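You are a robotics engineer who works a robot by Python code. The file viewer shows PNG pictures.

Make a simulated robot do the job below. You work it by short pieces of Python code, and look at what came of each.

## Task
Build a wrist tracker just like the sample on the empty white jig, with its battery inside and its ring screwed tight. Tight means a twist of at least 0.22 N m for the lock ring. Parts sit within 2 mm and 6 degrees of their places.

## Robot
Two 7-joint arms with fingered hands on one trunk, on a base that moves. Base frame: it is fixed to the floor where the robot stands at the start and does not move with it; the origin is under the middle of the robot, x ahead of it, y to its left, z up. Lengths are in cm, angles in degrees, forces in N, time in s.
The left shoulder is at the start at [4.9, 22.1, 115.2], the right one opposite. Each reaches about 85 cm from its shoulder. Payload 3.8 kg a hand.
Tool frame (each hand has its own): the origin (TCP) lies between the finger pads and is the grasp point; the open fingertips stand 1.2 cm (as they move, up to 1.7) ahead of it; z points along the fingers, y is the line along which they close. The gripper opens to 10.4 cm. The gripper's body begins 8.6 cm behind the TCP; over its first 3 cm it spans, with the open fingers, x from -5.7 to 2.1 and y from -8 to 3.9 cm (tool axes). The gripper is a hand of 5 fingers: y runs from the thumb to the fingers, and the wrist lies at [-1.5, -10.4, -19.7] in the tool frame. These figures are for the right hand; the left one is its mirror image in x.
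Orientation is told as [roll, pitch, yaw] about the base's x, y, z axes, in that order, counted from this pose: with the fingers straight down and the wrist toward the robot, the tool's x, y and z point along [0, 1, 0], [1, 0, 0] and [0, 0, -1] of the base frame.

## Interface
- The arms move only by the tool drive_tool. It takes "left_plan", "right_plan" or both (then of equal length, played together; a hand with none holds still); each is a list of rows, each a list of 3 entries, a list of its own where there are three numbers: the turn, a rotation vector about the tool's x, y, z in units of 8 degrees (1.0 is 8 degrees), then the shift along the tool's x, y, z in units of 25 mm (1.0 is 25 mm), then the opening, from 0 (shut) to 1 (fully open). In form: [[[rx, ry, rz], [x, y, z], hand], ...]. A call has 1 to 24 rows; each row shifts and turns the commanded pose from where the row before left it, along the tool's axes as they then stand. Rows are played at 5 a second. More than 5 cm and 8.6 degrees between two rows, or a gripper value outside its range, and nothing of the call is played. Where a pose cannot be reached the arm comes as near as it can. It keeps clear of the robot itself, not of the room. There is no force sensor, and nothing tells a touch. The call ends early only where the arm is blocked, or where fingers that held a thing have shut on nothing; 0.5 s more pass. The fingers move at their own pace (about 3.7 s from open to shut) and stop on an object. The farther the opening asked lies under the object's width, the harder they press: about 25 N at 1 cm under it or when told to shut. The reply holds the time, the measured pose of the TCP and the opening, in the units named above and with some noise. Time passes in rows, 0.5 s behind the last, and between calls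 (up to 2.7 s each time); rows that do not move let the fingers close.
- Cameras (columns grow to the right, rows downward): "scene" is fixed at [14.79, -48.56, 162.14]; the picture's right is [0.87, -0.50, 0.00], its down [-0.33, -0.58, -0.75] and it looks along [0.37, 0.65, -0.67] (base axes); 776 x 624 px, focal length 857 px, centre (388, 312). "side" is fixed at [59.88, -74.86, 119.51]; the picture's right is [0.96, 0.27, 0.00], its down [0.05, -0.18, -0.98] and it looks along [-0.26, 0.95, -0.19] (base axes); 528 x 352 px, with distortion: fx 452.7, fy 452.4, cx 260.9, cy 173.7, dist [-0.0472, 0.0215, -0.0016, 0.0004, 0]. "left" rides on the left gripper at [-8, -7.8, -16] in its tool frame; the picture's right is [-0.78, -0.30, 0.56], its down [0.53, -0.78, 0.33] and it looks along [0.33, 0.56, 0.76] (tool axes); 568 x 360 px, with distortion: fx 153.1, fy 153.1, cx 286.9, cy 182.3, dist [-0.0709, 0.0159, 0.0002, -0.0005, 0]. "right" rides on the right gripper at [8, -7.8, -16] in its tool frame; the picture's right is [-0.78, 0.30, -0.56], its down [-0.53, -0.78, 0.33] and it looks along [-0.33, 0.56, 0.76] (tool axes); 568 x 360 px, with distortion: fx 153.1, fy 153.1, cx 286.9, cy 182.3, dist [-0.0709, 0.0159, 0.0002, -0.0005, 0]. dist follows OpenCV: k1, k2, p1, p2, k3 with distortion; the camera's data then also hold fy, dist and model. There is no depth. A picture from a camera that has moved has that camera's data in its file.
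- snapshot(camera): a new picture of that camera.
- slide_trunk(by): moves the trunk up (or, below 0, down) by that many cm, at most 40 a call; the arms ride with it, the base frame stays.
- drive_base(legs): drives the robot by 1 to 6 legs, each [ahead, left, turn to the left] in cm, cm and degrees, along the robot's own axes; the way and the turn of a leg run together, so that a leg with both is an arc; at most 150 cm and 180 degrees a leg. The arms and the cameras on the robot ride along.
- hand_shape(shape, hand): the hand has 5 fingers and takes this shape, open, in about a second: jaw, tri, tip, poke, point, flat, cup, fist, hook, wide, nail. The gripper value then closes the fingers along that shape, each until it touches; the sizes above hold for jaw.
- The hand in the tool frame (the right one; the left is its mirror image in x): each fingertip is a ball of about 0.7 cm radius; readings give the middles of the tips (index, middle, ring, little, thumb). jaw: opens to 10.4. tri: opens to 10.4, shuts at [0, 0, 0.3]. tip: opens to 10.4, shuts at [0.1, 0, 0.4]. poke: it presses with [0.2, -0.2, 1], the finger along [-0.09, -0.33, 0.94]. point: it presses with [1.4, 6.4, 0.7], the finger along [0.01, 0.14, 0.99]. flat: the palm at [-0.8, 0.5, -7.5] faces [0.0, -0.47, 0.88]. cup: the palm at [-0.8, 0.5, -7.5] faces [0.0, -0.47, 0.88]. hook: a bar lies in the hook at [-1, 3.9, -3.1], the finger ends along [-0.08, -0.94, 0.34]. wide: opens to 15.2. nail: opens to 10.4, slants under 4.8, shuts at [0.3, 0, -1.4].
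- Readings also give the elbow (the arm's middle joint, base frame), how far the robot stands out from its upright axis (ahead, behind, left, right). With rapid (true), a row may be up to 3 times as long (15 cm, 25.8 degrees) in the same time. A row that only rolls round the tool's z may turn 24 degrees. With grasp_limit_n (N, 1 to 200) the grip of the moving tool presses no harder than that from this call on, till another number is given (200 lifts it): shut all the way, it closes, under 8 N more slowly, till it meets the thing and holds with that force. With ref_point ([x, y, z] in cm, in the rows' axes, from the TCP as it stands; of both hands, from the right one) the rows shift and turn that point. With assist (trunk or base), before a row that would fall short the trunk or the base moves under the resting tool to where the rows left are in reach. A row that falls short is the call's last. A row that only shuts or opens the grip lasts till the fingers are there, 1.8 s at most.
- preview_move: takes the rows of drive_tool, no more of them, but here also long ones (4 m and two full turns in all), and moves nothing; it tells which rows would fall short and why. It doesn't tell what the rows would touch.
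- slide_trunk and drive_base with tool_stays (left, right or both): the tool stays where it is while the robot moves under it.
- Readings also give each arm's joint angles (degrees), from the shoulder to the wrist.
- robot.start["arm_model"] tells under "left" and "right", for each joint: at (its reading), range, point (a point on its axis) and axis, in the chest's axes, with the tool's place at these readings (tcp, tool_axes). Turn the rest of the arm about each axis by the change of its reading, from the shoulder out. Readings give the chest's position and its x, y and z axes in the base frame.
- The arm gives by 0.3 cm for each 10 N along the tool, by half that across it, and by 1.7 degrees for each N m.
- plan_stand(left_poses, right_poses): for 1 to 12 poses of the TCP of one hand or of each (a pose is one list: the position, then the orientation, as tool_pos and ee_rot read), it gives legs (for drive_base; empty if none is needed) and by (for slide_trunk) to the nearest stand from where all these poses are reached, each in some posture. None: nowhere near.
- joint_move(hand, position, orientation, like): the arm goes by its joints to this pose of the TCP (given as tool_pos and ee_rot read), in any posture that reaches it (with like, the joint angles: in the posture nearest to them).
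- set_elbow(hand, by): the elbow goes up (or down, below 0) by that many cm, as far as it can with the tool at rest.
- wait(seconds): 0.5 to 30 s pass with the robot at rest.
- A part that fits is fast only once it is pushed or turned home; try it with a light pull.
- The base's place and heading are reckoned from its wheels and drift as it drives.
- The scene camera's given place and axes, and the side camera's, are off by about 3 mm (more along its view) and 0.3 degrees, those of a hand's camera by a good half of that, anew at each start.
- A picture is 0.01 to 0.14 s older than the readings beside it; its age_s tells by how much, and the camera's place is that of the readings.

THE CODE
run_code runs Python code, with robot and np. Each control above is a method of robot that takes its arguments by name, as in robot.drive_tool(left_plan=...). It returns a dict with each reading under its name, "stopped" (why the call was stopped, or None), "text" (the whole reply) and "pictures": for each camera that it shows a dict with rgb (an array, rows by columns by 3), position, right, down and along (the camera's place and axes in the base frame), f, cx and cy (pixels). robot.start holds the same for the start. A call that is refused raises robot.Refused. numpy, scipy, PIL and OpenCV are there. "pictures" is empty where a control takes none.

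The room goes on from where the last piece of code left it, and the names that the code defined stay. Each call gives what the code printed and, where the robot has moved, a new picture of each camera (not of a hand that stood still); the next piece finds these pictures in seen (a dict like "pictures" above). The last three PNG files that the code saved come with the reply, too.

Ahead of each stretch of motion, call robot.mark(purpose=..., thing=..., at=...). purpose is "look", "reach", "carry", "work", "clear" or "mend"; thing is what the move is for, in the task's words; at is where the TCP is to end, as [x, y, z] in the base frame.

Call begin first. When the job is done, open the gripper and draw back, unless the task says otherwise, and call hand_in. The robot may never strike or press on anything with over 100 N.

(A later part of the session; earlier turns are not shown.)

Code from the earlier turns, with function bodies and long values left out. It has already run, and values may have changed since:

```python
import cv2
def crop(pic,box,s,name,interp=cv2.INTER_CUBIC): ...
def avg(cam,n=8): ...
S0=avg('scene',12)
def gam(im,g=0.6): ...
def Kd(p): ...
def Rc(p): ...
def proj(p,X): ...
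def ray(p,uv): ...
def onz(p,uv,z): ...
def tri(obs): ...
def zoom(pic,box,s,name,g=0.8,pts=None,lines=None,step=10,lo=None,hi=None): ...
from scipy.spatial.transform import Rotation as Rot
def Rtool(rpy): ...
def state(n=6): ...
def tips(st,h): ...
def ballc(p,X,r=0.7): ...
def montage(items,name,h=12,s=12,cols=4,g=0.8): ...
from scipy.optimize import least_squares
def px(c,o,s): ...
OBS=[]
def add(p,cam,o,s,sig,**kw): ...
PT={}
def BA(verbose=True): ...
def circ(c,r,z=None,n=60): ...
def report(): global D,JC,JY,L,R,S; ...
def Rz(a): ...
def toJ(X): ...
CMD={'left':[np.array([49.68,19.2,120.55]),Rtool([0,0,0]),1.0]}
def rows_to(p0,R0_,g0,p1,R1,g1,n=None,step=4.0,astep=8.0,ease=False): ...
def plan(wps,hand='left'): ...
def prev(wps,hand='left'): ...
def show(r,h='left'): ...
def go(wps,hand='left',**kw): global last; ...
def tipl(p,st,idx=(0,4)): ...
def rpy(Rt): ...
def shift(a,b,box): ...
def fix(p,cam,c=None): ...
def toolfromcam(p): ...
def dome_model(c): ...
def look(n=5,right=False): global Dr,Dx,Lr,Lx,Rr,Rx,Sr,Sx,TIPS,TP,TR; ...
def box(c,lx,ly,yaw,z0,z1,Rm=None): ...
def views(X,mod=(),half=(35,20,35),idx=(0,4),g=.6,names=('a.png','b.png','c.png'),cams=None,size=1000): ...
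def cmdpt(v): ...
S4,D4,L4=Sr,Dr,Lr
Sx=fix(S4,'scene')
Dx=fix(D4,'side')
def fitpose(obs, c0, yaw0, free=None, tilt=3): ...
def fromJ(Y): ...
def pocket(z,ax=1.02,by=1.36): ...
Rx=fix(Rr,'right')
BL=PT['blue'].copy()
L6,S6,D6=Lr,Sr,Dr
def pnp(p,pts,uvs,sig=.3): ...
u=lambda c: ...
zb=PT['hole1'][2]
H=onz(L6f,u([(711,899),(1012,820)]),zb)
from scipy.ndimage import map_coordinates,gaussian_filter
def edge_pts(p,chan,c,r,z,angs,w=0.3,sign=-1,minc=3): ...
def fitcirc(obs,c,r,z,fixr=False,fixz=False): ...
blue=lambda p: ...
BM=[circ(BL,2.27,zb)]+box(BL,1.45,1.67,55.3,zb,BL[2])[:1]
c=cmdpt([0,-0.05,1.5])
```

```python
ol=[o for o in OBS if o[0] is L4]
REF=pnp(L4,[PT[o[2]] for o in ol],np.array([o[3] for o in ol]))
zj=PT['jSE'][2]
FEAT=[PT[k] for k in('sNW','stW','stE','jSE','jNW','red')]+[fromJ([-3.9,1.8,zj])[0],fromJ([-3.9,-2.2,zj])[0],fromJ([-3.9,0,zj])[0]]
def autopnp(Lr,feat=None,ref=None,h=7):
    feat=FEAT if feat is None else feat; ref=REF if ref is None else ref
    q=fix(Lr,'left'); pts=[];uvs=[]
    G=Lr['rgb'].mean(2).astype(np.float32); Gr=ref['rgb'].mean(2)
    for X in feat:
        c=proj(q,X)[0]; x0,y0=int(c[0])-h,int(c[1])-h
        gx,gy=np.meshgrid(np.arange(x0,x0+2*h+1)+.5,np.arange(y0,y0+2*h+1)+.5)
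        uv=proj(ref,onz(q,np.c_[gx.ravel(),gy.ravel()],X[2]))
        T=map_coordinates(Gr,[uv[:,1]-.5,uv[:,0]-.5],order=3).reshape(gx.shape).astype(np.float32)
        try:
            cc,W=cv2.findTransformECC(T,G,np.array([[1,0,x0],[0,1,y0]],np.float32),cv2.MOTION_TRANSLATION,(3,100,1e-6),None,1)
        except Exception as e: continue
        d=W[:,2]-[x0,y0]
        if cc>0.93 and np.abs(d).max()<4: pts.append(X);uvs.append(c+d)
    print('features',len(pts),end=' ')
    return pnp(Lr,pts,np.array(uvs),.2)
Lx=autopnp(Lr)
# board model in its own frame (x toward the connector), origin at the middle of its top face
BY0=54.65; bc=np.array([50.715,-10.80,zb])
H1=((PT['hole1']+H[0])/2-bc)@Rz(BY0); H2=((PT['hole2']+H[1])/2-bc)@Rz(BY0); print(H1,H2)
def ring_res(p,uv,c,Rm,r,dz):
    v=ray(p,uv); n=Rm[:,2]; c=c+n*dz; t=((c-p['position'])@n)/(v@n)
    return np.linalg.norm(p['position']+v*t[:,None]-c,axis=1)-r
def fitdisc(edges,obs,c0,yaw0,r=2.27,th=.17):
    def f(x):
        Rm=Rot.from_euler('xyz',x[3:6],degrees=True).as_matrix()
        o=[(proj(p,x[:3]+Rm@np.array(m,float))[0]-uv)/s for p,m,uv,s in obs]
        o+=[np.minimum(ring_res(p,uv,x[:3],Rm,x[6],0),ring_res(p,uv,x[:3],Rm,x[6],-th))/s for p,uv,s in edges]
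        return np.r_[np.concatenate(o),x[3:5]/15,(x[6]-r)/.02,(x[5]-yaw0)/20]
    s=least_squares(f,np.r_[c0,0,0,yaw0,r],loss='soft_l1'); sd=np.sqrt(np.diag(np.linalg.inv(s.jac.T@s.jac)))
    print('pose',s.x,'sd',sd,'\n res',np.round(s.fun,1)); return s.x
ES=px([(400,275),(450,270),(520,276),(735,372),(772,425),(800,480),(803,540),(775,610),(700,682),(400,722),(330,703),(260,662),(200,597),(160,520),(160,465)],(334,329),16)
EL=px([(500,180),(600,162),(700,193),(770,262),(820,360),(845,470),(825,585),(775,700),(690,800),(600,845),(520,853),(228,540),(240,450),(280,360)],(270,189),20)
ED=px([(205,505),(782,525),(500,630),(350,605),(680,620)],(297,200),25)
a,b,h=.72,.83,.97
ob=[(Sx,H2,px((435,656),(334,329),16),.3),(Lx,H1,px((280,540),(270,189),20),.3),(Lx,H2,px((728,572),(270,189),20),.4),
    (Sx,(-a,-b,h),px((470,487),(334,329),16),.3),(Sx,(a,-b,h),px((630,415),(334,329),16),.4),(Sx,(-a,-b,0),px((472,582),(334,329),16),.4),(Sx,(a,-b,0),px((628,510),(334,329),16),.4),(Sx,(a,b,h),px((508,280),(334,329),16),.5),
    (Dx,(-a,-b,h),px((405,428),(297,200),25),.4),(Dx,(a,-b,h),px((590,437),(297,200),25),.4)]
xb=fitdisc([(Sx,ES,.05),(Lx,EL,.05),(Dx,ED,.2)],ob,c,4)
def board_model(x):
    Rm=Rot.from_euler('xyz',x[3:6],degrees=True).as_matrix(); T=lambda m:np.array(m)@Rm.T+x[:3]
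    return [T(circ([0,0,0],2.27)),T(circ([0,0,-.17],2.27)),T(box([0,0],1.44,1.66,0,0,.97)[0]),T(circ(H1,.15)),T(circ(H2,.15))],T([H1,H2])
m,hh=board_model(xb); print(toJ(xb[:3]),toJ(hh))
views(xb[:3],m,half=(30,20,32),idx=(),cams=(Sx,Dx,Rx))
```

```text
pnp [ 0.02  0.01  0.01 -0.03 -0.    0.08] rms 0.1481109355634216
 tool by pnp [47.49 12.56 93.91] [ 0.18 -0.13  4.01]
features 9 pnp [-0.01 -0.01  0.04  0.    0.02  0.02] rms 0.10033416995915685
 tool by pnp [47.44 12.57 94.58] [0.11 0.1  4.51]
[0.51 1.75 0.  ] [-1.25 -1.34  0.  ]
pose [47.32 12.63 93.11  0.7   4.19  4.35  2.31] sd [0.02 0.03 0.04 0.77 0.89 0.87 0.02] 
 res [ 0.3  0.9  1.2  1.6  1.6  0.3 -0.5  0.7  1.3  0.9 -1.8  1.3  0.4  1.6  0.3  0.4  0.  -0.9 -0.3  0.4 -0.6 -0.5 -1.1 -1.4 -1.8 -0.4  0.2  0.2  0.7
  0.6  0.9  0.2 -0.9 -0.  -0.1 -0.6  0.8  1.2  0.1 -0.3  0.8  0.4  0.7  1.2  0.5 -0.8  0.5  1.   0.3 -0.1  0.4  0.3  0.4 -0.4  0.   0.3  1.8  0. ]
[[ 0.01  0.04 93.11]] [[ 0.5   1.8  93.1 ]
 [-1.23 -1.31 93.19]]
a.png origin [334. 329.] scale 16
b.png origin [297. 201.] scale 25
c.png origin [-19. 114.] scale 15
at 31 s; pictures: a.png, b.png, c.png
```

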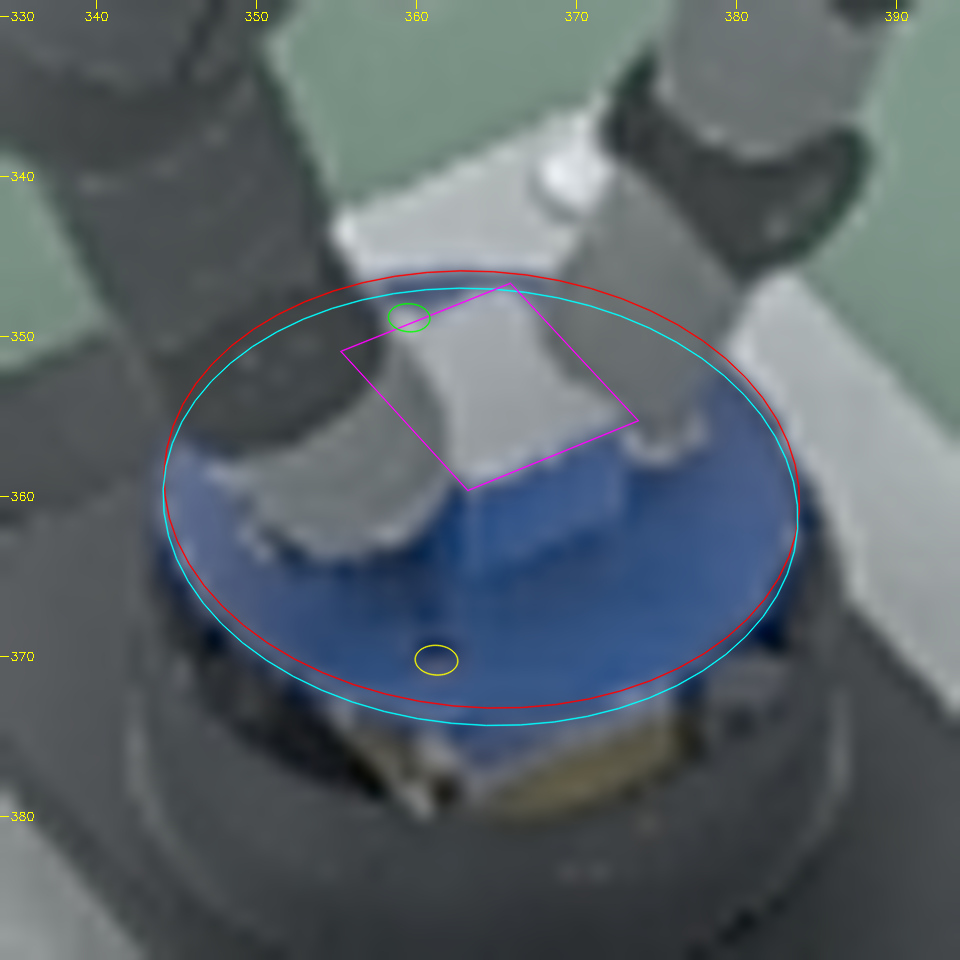

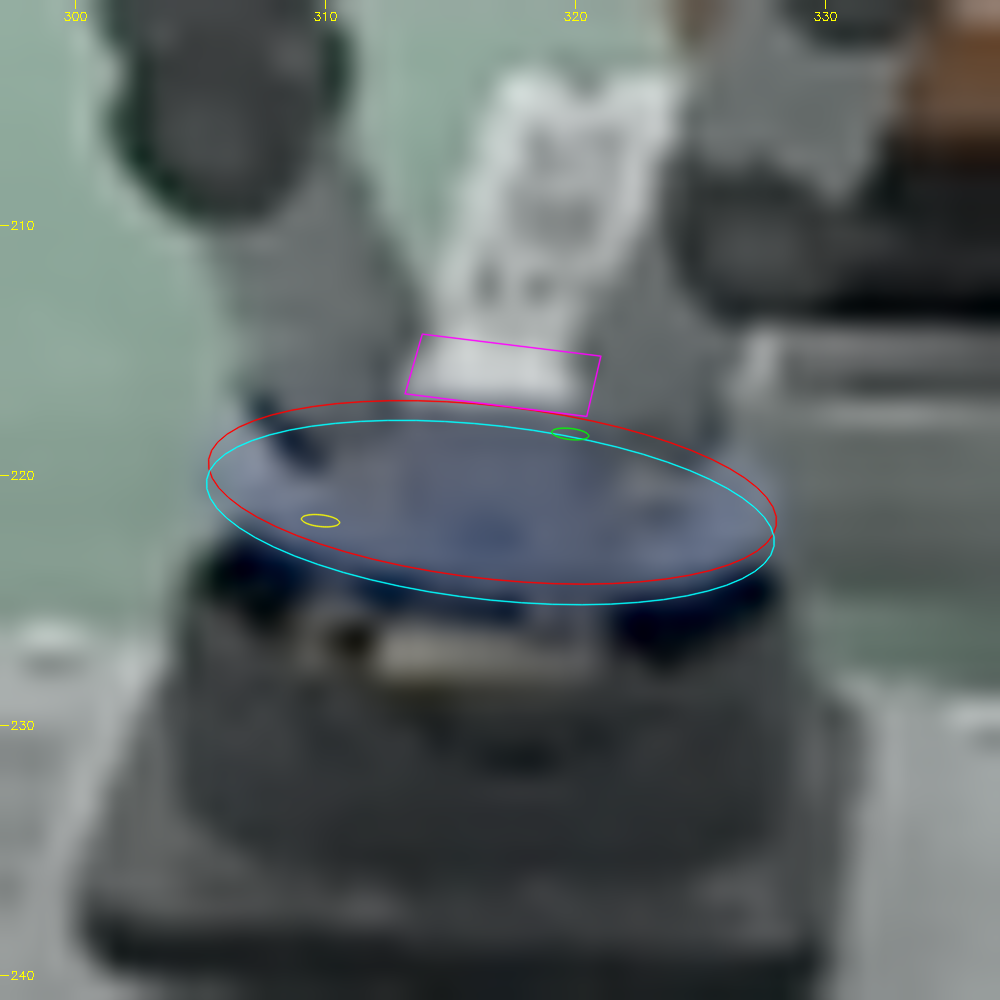

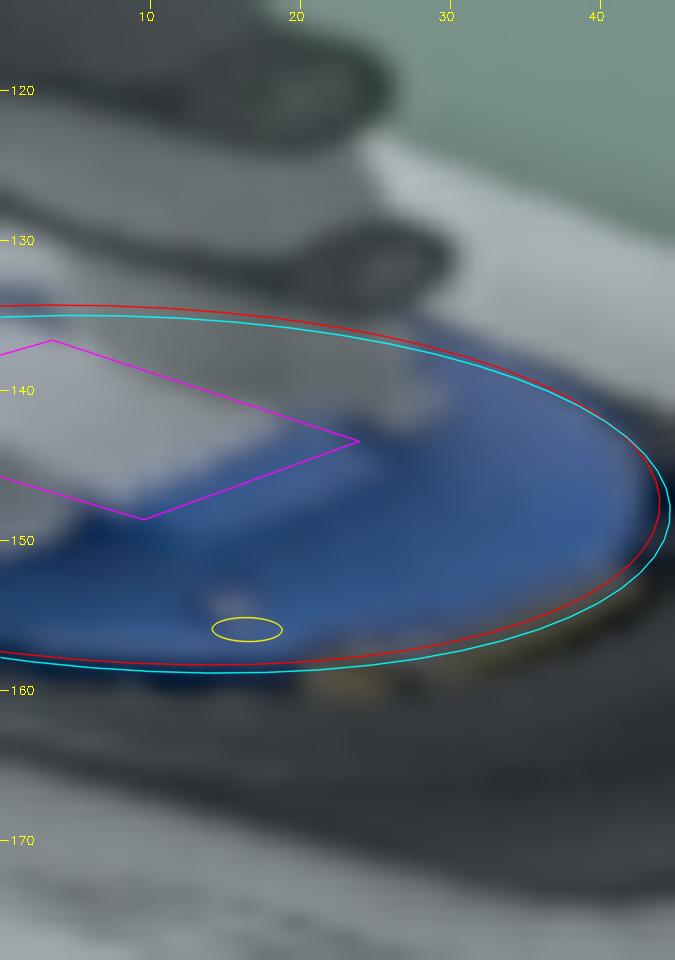

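```python
vb=(xb[:3]-CMD['left'][0])@CMD['left'][1]; print(vb)
Rn=Rot.from_euler('xyz',[-0.3,-2.7,-0.2],degrees=True).as_matrix()@CMD['left'][1]
tgt=np.r_[JC[:2]+[0.0,0.01],92.52]
r=go([dict(p=tgt-Rn@vb,R=Rn,n=3),dict(n=1)])
look(8,right=True); Lx=autopnp(Lr)
m,hh=board_model(np.r_[JC[:2],92.52,0,0,JY])
views(tgt,[m[0],m[2],m[3],m[4]],half=(26,20,25),idx=())
```

```text
[-0.01 -0.06  1.59]
t 31.9 stopped None pos [47.14, 12.56, 94.03] rot [-0.4, -2.3, 4.2] w 0.79 
 tips [[-0.04, 1.12, 0.43], [0.8, -0.21, -5.84], [2.5, -0.49, -6.53], [3.61, -0.52, -7.13], [-0.04, -1.33, 0.26]] 
 joints [102.1, 54.2, -98.5, 129.0, 49.5, -78.4, 85.0] chest [0.9, 0.08, 115.92] base [0.24, 0.07, -0.0]
 cmd [47.3  12.62 94.11] [-0.51 -2.67  4.2 ] err [-0.16 -0.06 -0.08] rows 4
tool(cam) [47.34 12.5  94.  ] [-0.33 -2.47  4.04]
features 9 pnp [-0.05  0.04  0.   -0.04 -0.02 -0.07] rms 0.17005159740030446
 tool by pnp [47.33 12.55 94.01] [-0.31 -2.47  3.95]
a.png origin [338. 337.] scale 19
b.png origin [297. 204.] scale 25
c.png origin [271. 189.] scale 20
at 32 s; pictures: scene, left, side, a.png, b.png, c.png
```

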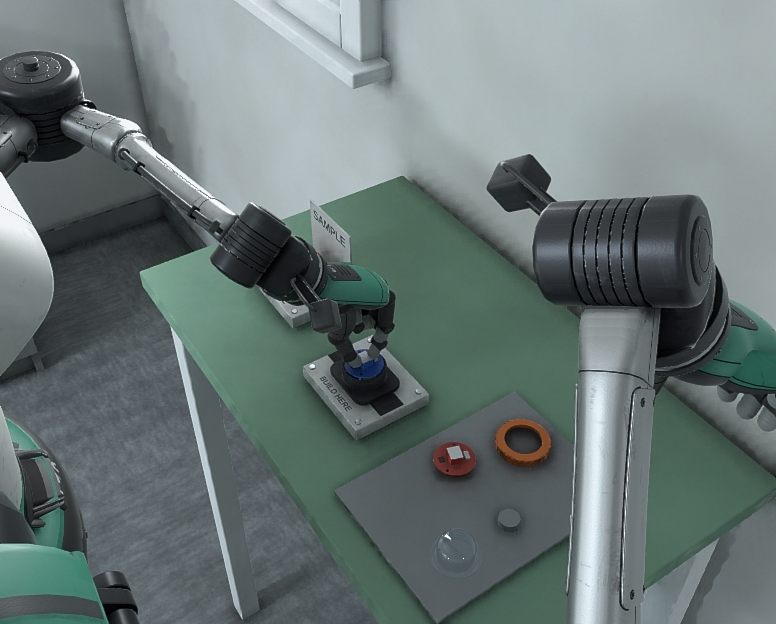

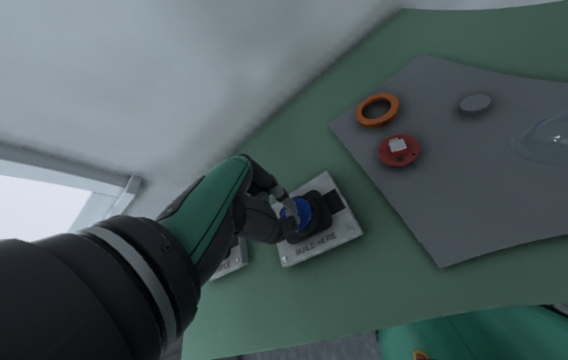

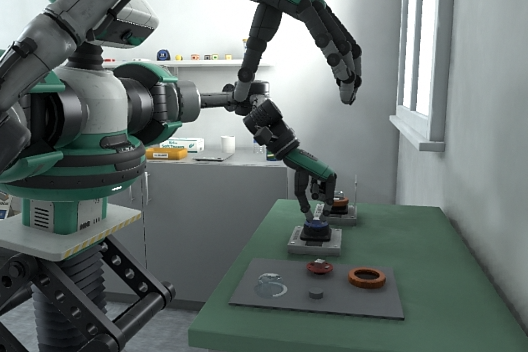

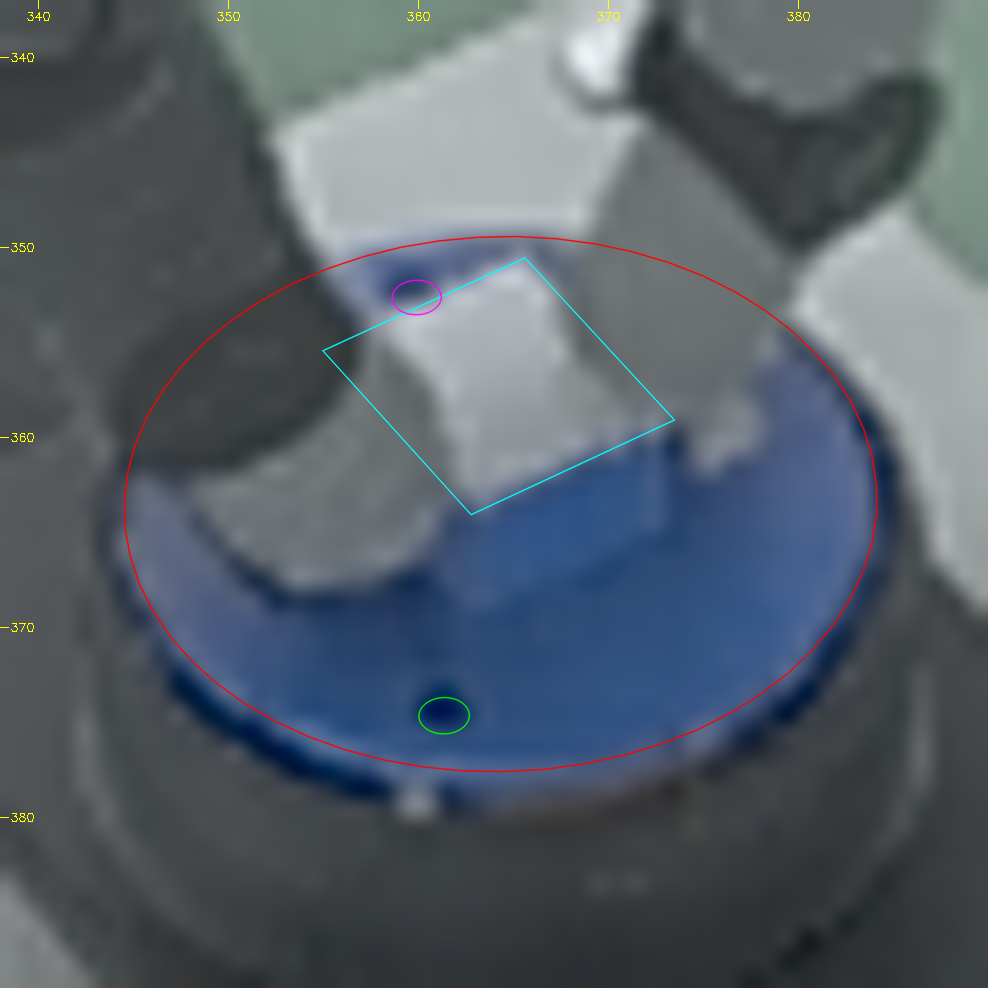

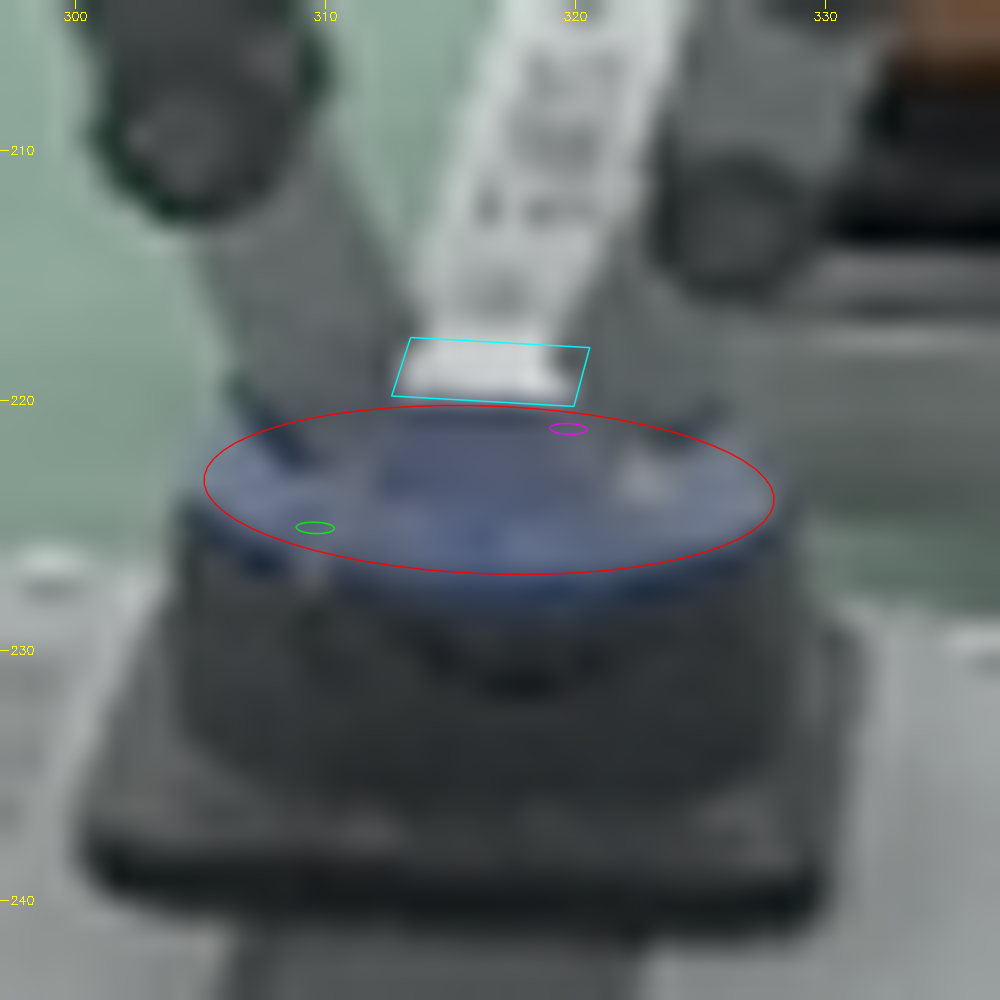

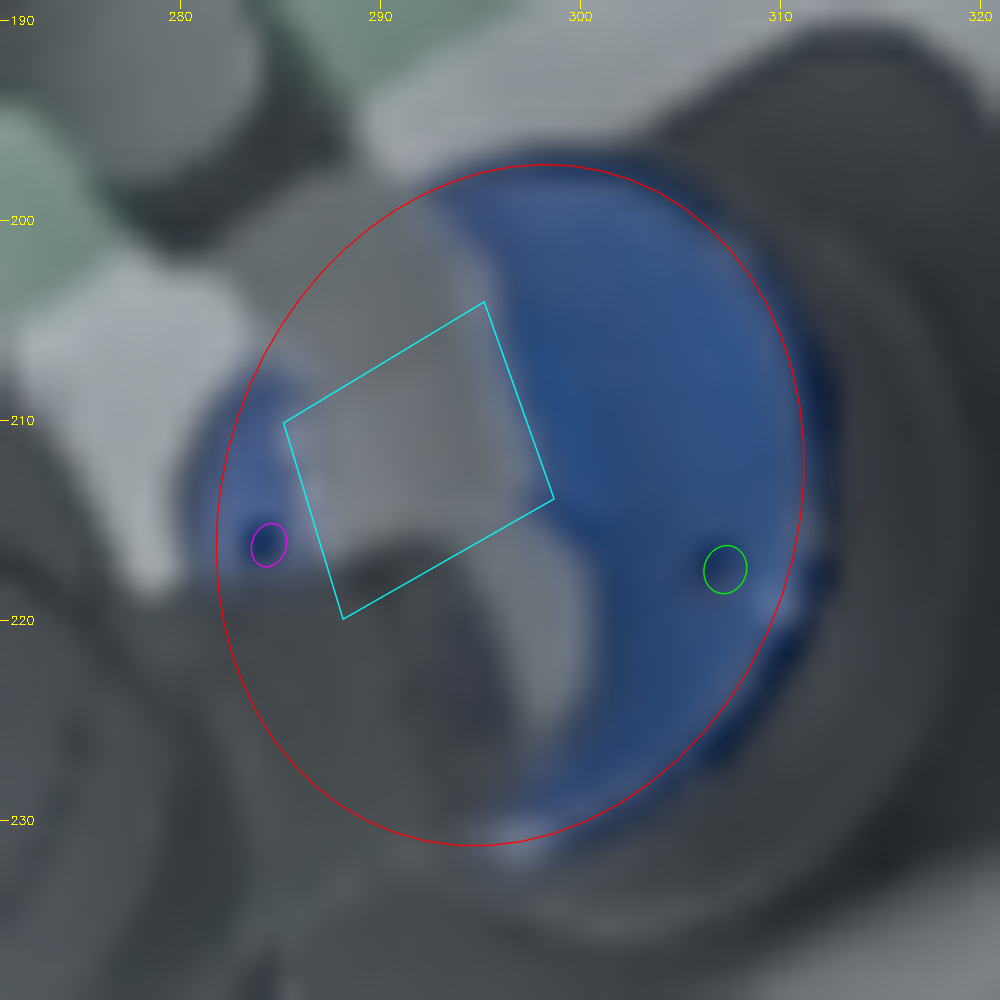

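```python
L8=Lr
r=go([dict(d=[0.005,-0.025,-0.15],n=1),dict(d=[0,0,-0.62],n=4),dict(n=1)])
look(8,right=True); Lx=autopnp(Lr)
m,hh=board_model(np.r_[JC[:2],91.83,0,0,JY])
views(tgt,[m[0],m[2],m[3],m[4]],half=(26,20,25),idx=())
```

```text
t 33.3 stopped None pos [47.13, 12.45, 93.23] rot [-0.4, -2.3, 4.2] w 0.78 
 tips [[-0.05, 1.26, 0.46], [0.8, -0.21, -5.84], [2.53, -0.36, -6.6], [3.61, -0.52, -7.13], [-0.05, -1.19, 0.22]] 
 joints [101.3, 54.0, -99.0, 128.9, 48.3, -78.0, 85.5] chest [0.9, 0.08, 115.92] base [0.24, 0.07, -0.0]
 cmd [47.3  12.6  93.34] [-0.51 -2.67  4.2 ] err [-0.17 -0.15 -0.11] rows 6
tool(cam) [47.34 12.52 93.21] [-0.39 -2.39  4.07]
features 9 pnp [-0.05  0.01 -0.09 -0.05 -0.01 -0.07] rms 0.12770117454330615
 tool by pnp [47.31 12.52 93.3 ] [-0.37 -2.4   3.99]
a.png origin [338. 337.] scale 19
b.png origin [297. 204.] scale 25
c.png origin [268. 187.] scale 20
at 33 s; pictures: scene, left, side, a.png, b.png, c.png
```

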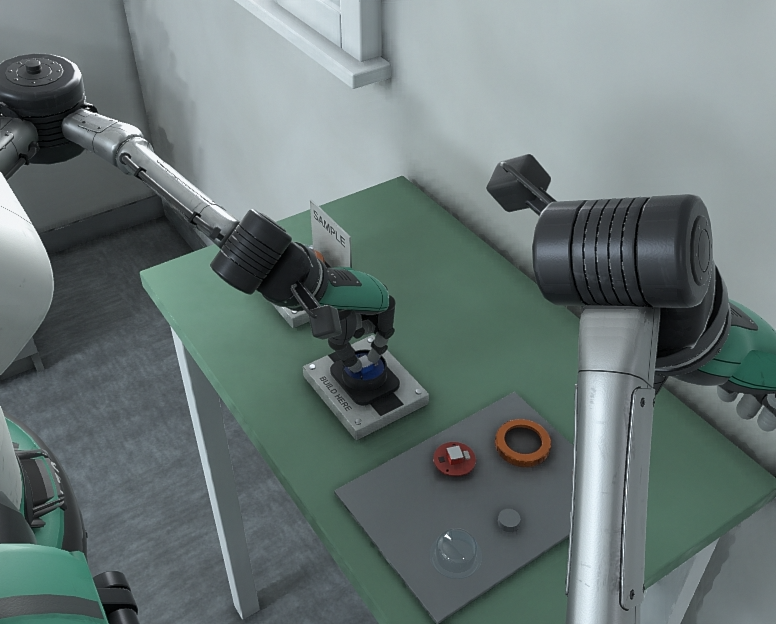

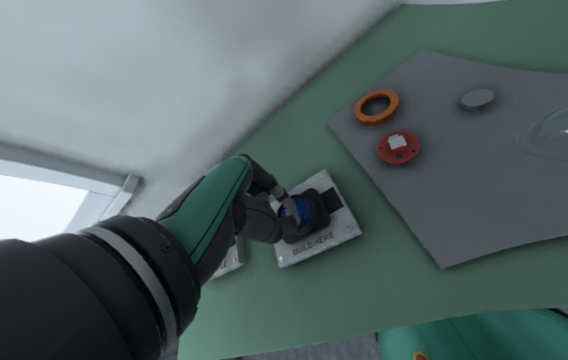

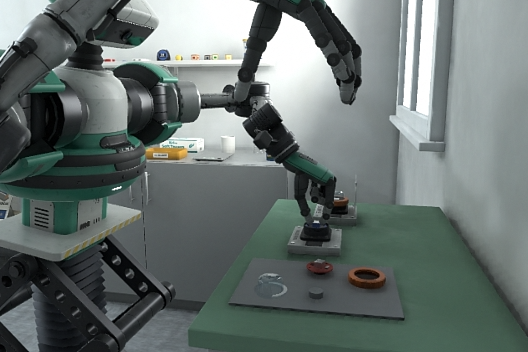

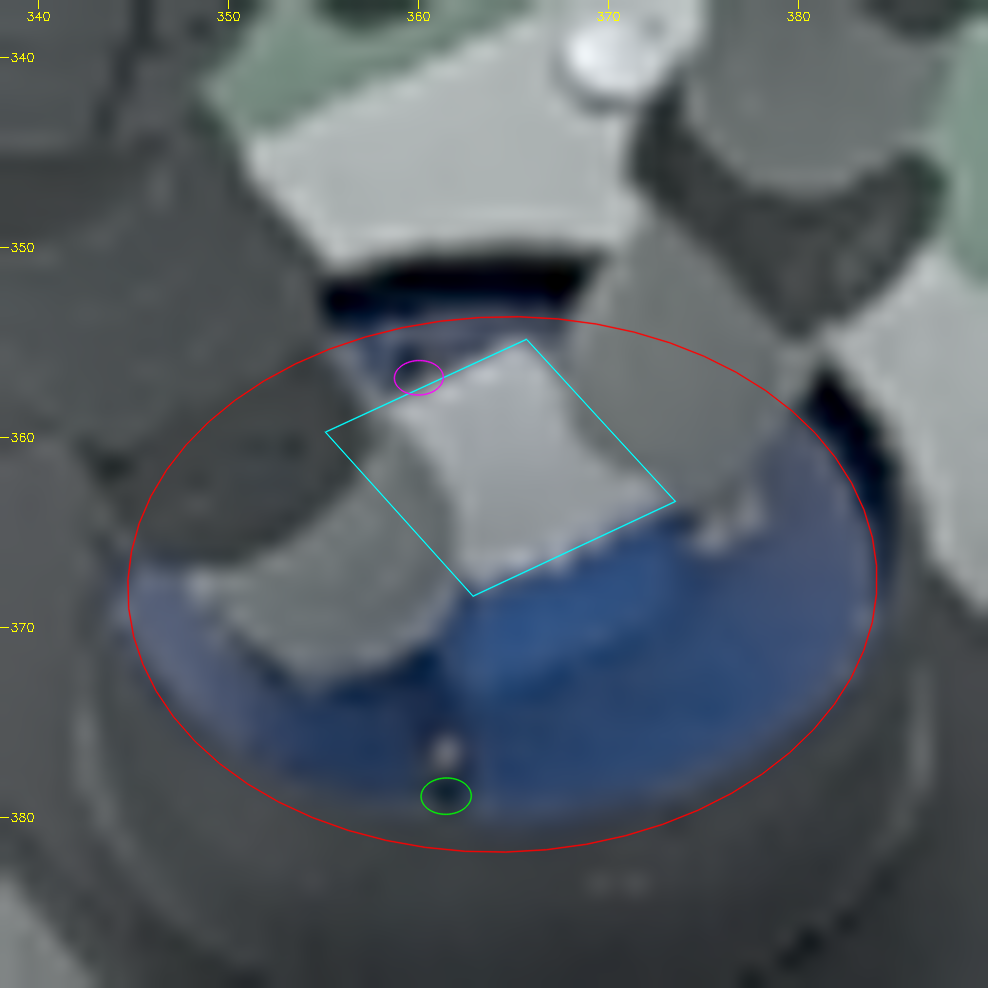

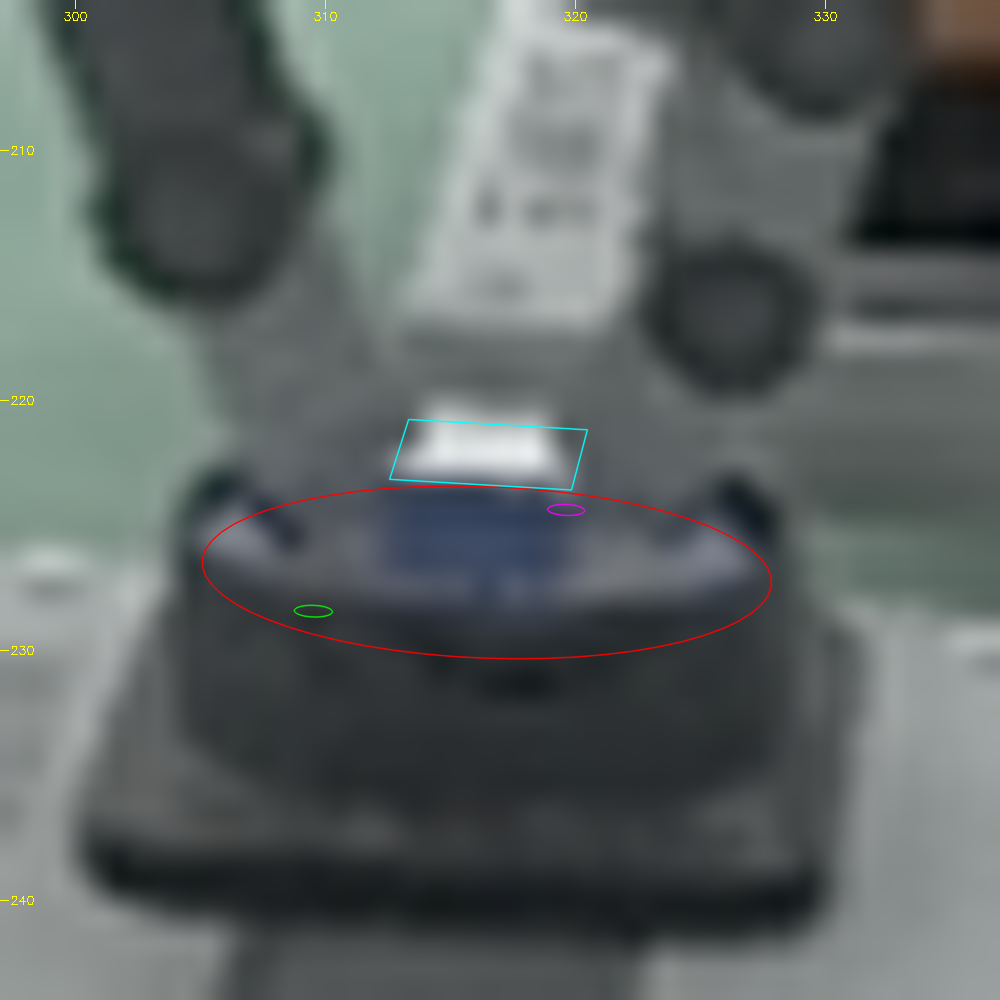

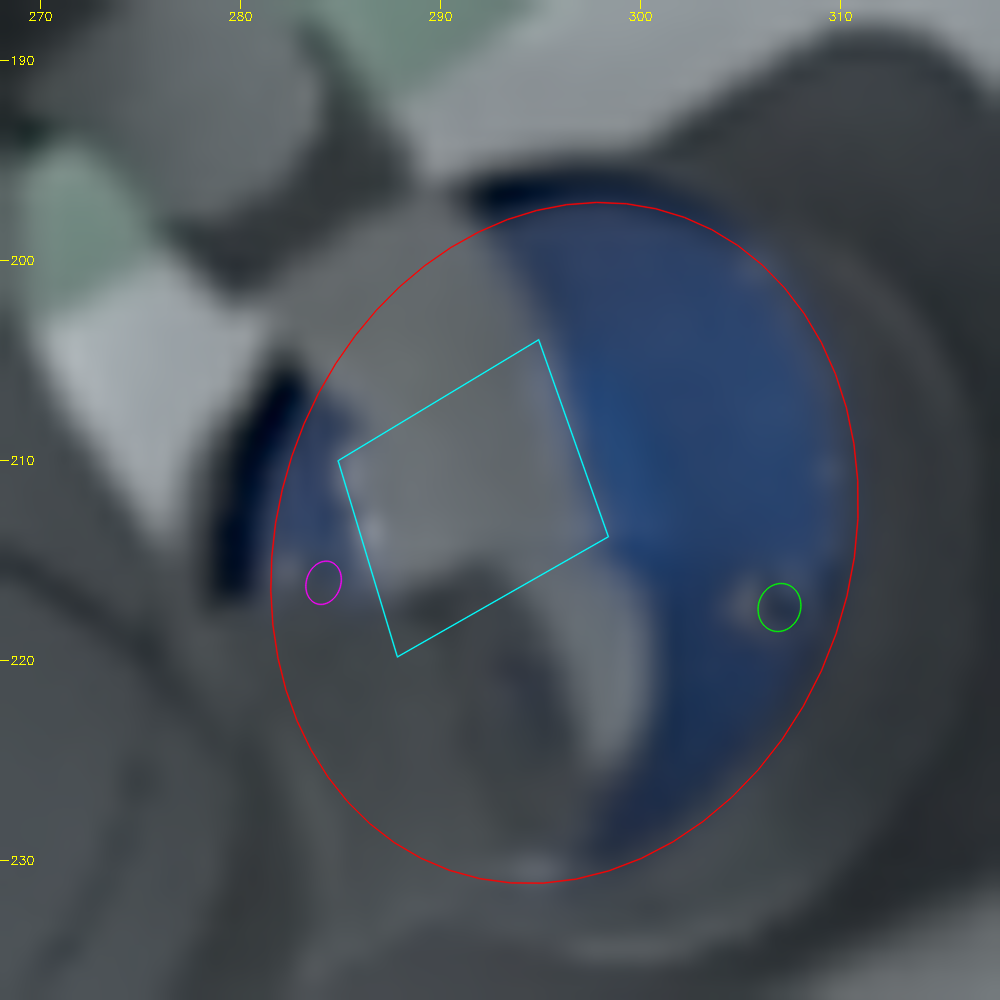

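```python
robot.mark(purpose='work',thing='blue circuit board',at=[47.3,12.6,93.1])
r=go([dict(d=[0,0,-0.25],n=2)])
robot.mark(purpose='clear',thing='blue circuit board',at=[47.0,10.5,97.0])
r=go([dict(d=[0,0,0.27],w=2.1,n=1),dict(n=2),dict(d=[0,0,1.0],w=2.5,n=2),dict(p=[47.0,10.5,97],yaw=0,w=6,n=2)])
look(8,right=True); Lx=autopnp(Lr)
views(tgt,[m[2]],half=(26,20,25),idx=())
```

```text
t 33.8 stopped None pos [47.18, 12.46, 93.18] rot [-0.4, -2.7, 4.0] w 0.78 
 tips [[-0.05, 1.26, 0.46], [0.8, -0.21, -5.84], [2.53, -0.36, -6.6], [3.61, -0.52, -7.13], [-0.05, -1.19, 0.22]] 
 joints [101.1, 54.0, -99.0, 128.8, 48.0, -77.9, 85.6] chest [0.86, 0.08, 115.92] base [0.24, 0.07, -0.0]
 cmd [47.3  12.6  93.09] [-0.51 -2.67  4.2 ] err [-0.12 -0.14  0.09] rows 2
t 35.7 stopped None pos [46.8, 10.42, 96.99] rot [0.1, -0.2, 0.1] w 5.57 
 tips [[0.08, 3.59, 0.4], [0.88, -0.36, -4.76], [2.55, -0.73, -5.62], [3.69, -0.84, -6.35], [0.08, -3.88, 0.34]] 
 joints [106.5, 50.9, -96.0, 127.1, 58.3, -79.4, 80.3] chest [0.92, -0.14, 115.73] base [0.24, 0.07, -0.0]
 cmd [47.  10.5 97. ] [0. 0. 0.] err [-0.2  -0.08 -0.01] rows 7
tool(cam) [47.14 10.47 96.96] [-0.05 -0.02  0.14]
features 6 pnp [ 0.06  0.03 -0.14 -0.   -0.04 -0.08] rms 0.16289196670701134
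 tool by pnp [47.02 10.38 97.02] [-0.03  0.02  0.06]
a.png origin [338. 337.] scale 19
b.png origin [297. 204.] scale 25
c.png origin [269. 196.] scale 20
at 36 s; pictures: scene, left, side, a.png, b.png, c.png
```

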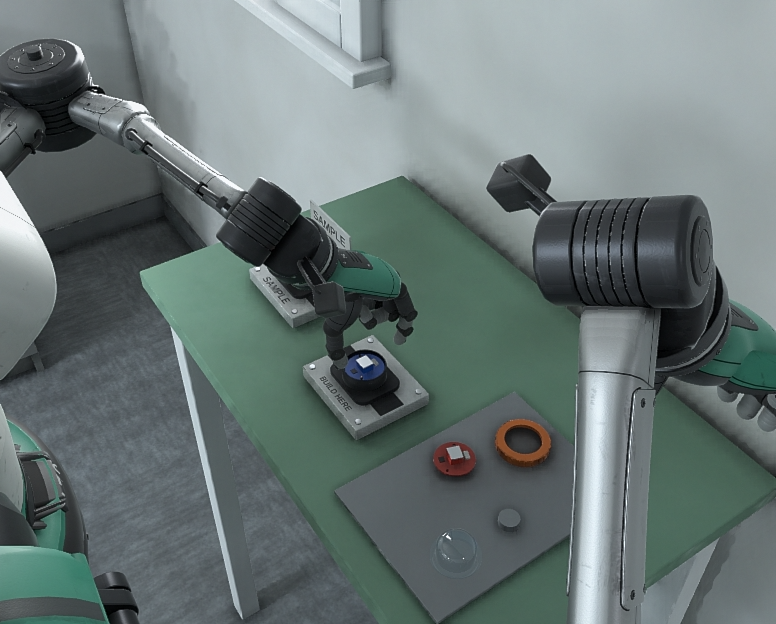

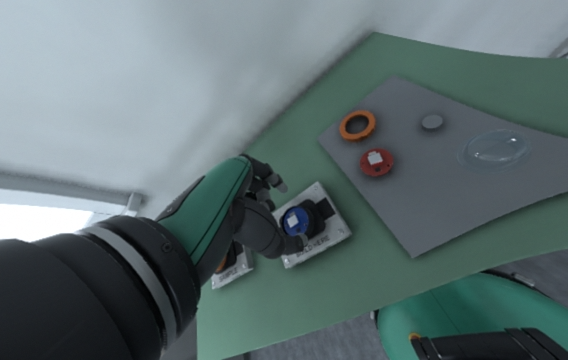

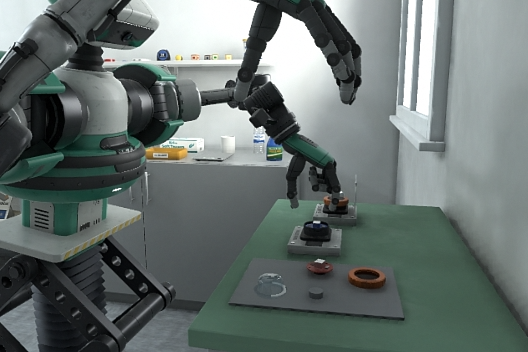

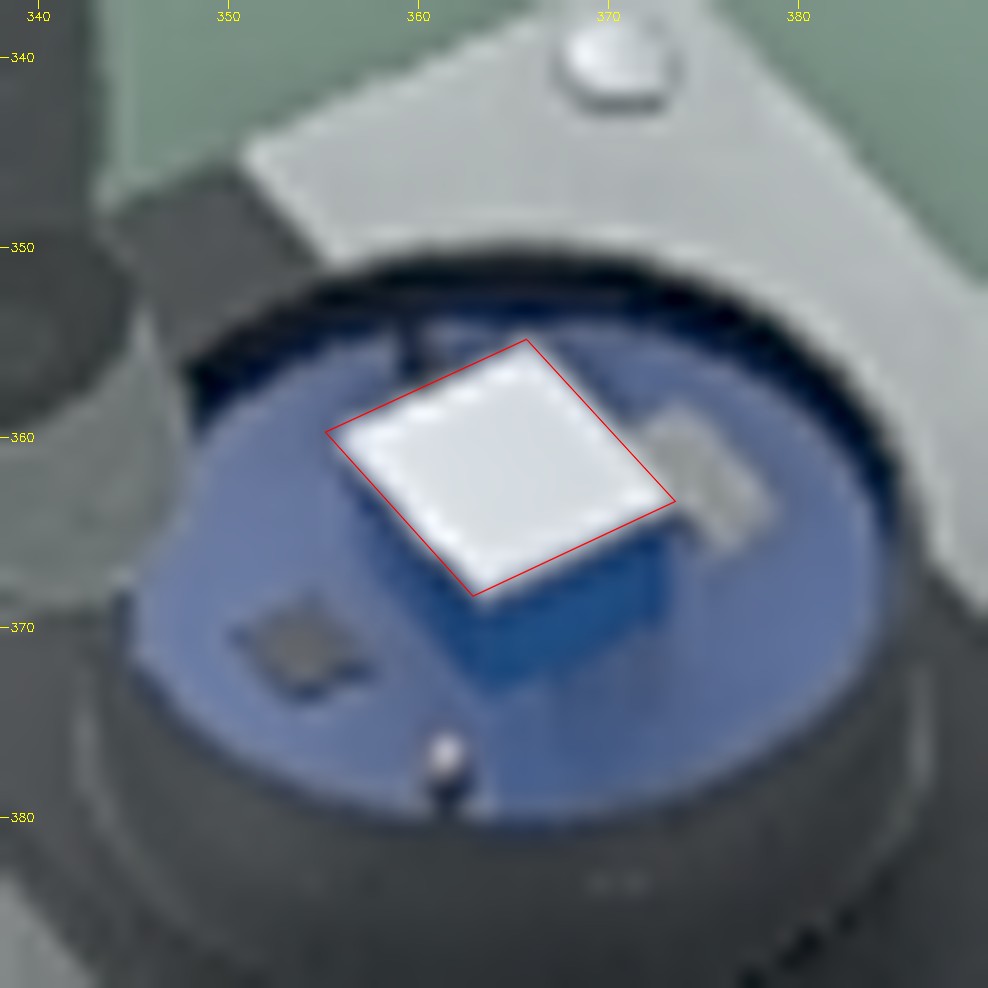

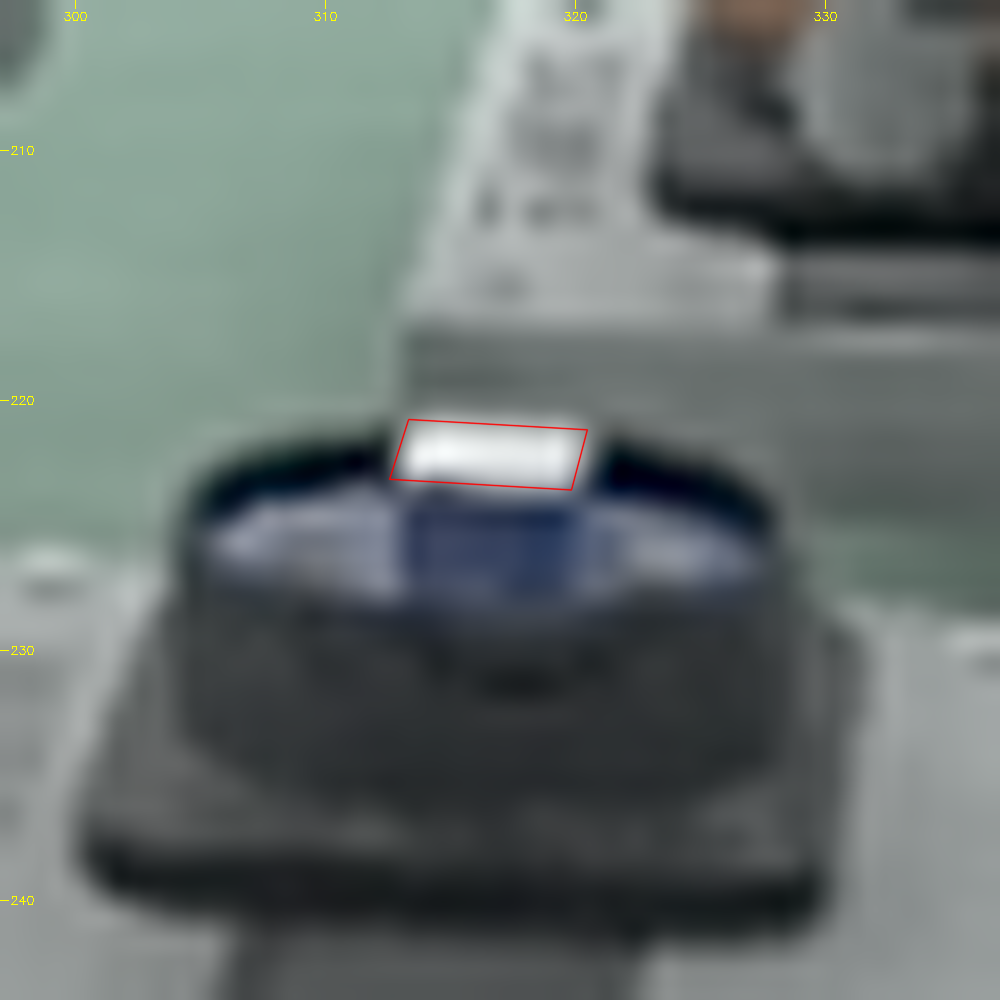

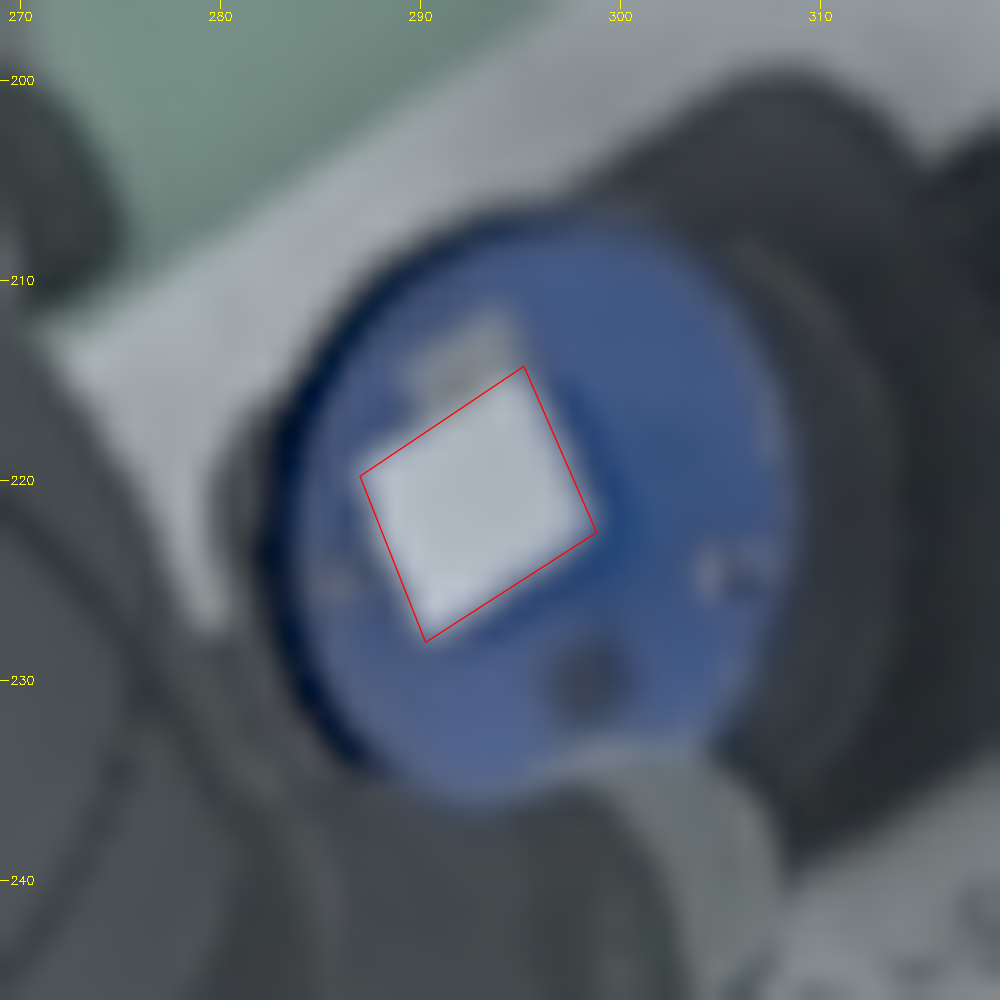

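```python
print(shift(S6['rgb'],Sr['rgb'],(425,523,485,583)),shift(S0['rgb'],Sr['rgb'],(490,412,556,472)))
SB,DB,LB=Sr,Dr,Lx
DC=np.array([44.07,-11.93,89.08])
wp=[dict(p=[44.5,-9,95.5],yaw=-13,w=5.6,n=6),dict(p=[DC[0],DC[1],93.3],yaw=-15,n=3),dict(n=1)]
prev(wp+[dict(d=[0,0,-3])])
robot.mark(purpose='reach',thing='clear dome',at=[44.07,-11.93,90.4])
r=robot.hand_shape(shape='tri',hand='left'); show(r)
r=go(wp,grasp_limit_n=10)
look(6)
views(DC+[0,0,2],dome_model(DC)[:2],half=(50,35,45),idx=(0,1,4),g=.8)
```

```text
[2.7  1.43] [0.05 0.05]
11 every row is in reach
left fingertips at the last pose, as now bent (base frame): [[47.4, -12.9, 89.9], [43.7, -11.0, 95.0], [43.9, -9.4, 95.9], [44.1, -8.2, 96.6], [40.2, -11.0, 90.0]]
t 36.6 stopped None pos [46.8, 10.42, 96.94] rot [0.0, -0.1, 0.1] w 9.59 
 tips [[-0.95, 5.68, 0.3], [0.97, 5.2, 0.46], [2.55, -0.66, -5.47], [3.73, -0.81, -6.15], [-0.04, -5.86, 0.28]] 
 joints [106.4, 50.9, -96.0, 127.1, 58.2, -79.3, 80.4] chest [0.93, -0.14, 115.73] base [0.24, 0.07, -0.0]
t 39.0 stopped None pos [43.96, -11.92, 93.32] rot [0.1, -0.2, -14.8] w 5.57 
 tips [[-0.91, 3.5, 0.41], [0.86, 3.43, 0.35], [2.55, -0.66, -5.47], [3.64, -0.8, -6.21], [0.01, -3.44, 0.29]] 
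 joints [101.4, 11.1, -96.7, 106.5, 54.3, -78.8, 86.3] chest [0.97, -0.05, 115.85] base [0.24, 0.07, -0.0]
 cmd [ 44.07 -11.93  93.3 ] [  0.   0. -15.] err [-0.11  0.01  0.02] rows 10
tool(cam) [ 44.2  -11.97  93.32] [  0.17  -0.17 -14.94]
a.png origin [408. 494.] scale 10
b.png origin [236. 242.] scale 14
c.png origin [254. 170.] scale 11
at 39 s; pictures: scene, left, side, a.png, b.png, c.png
```

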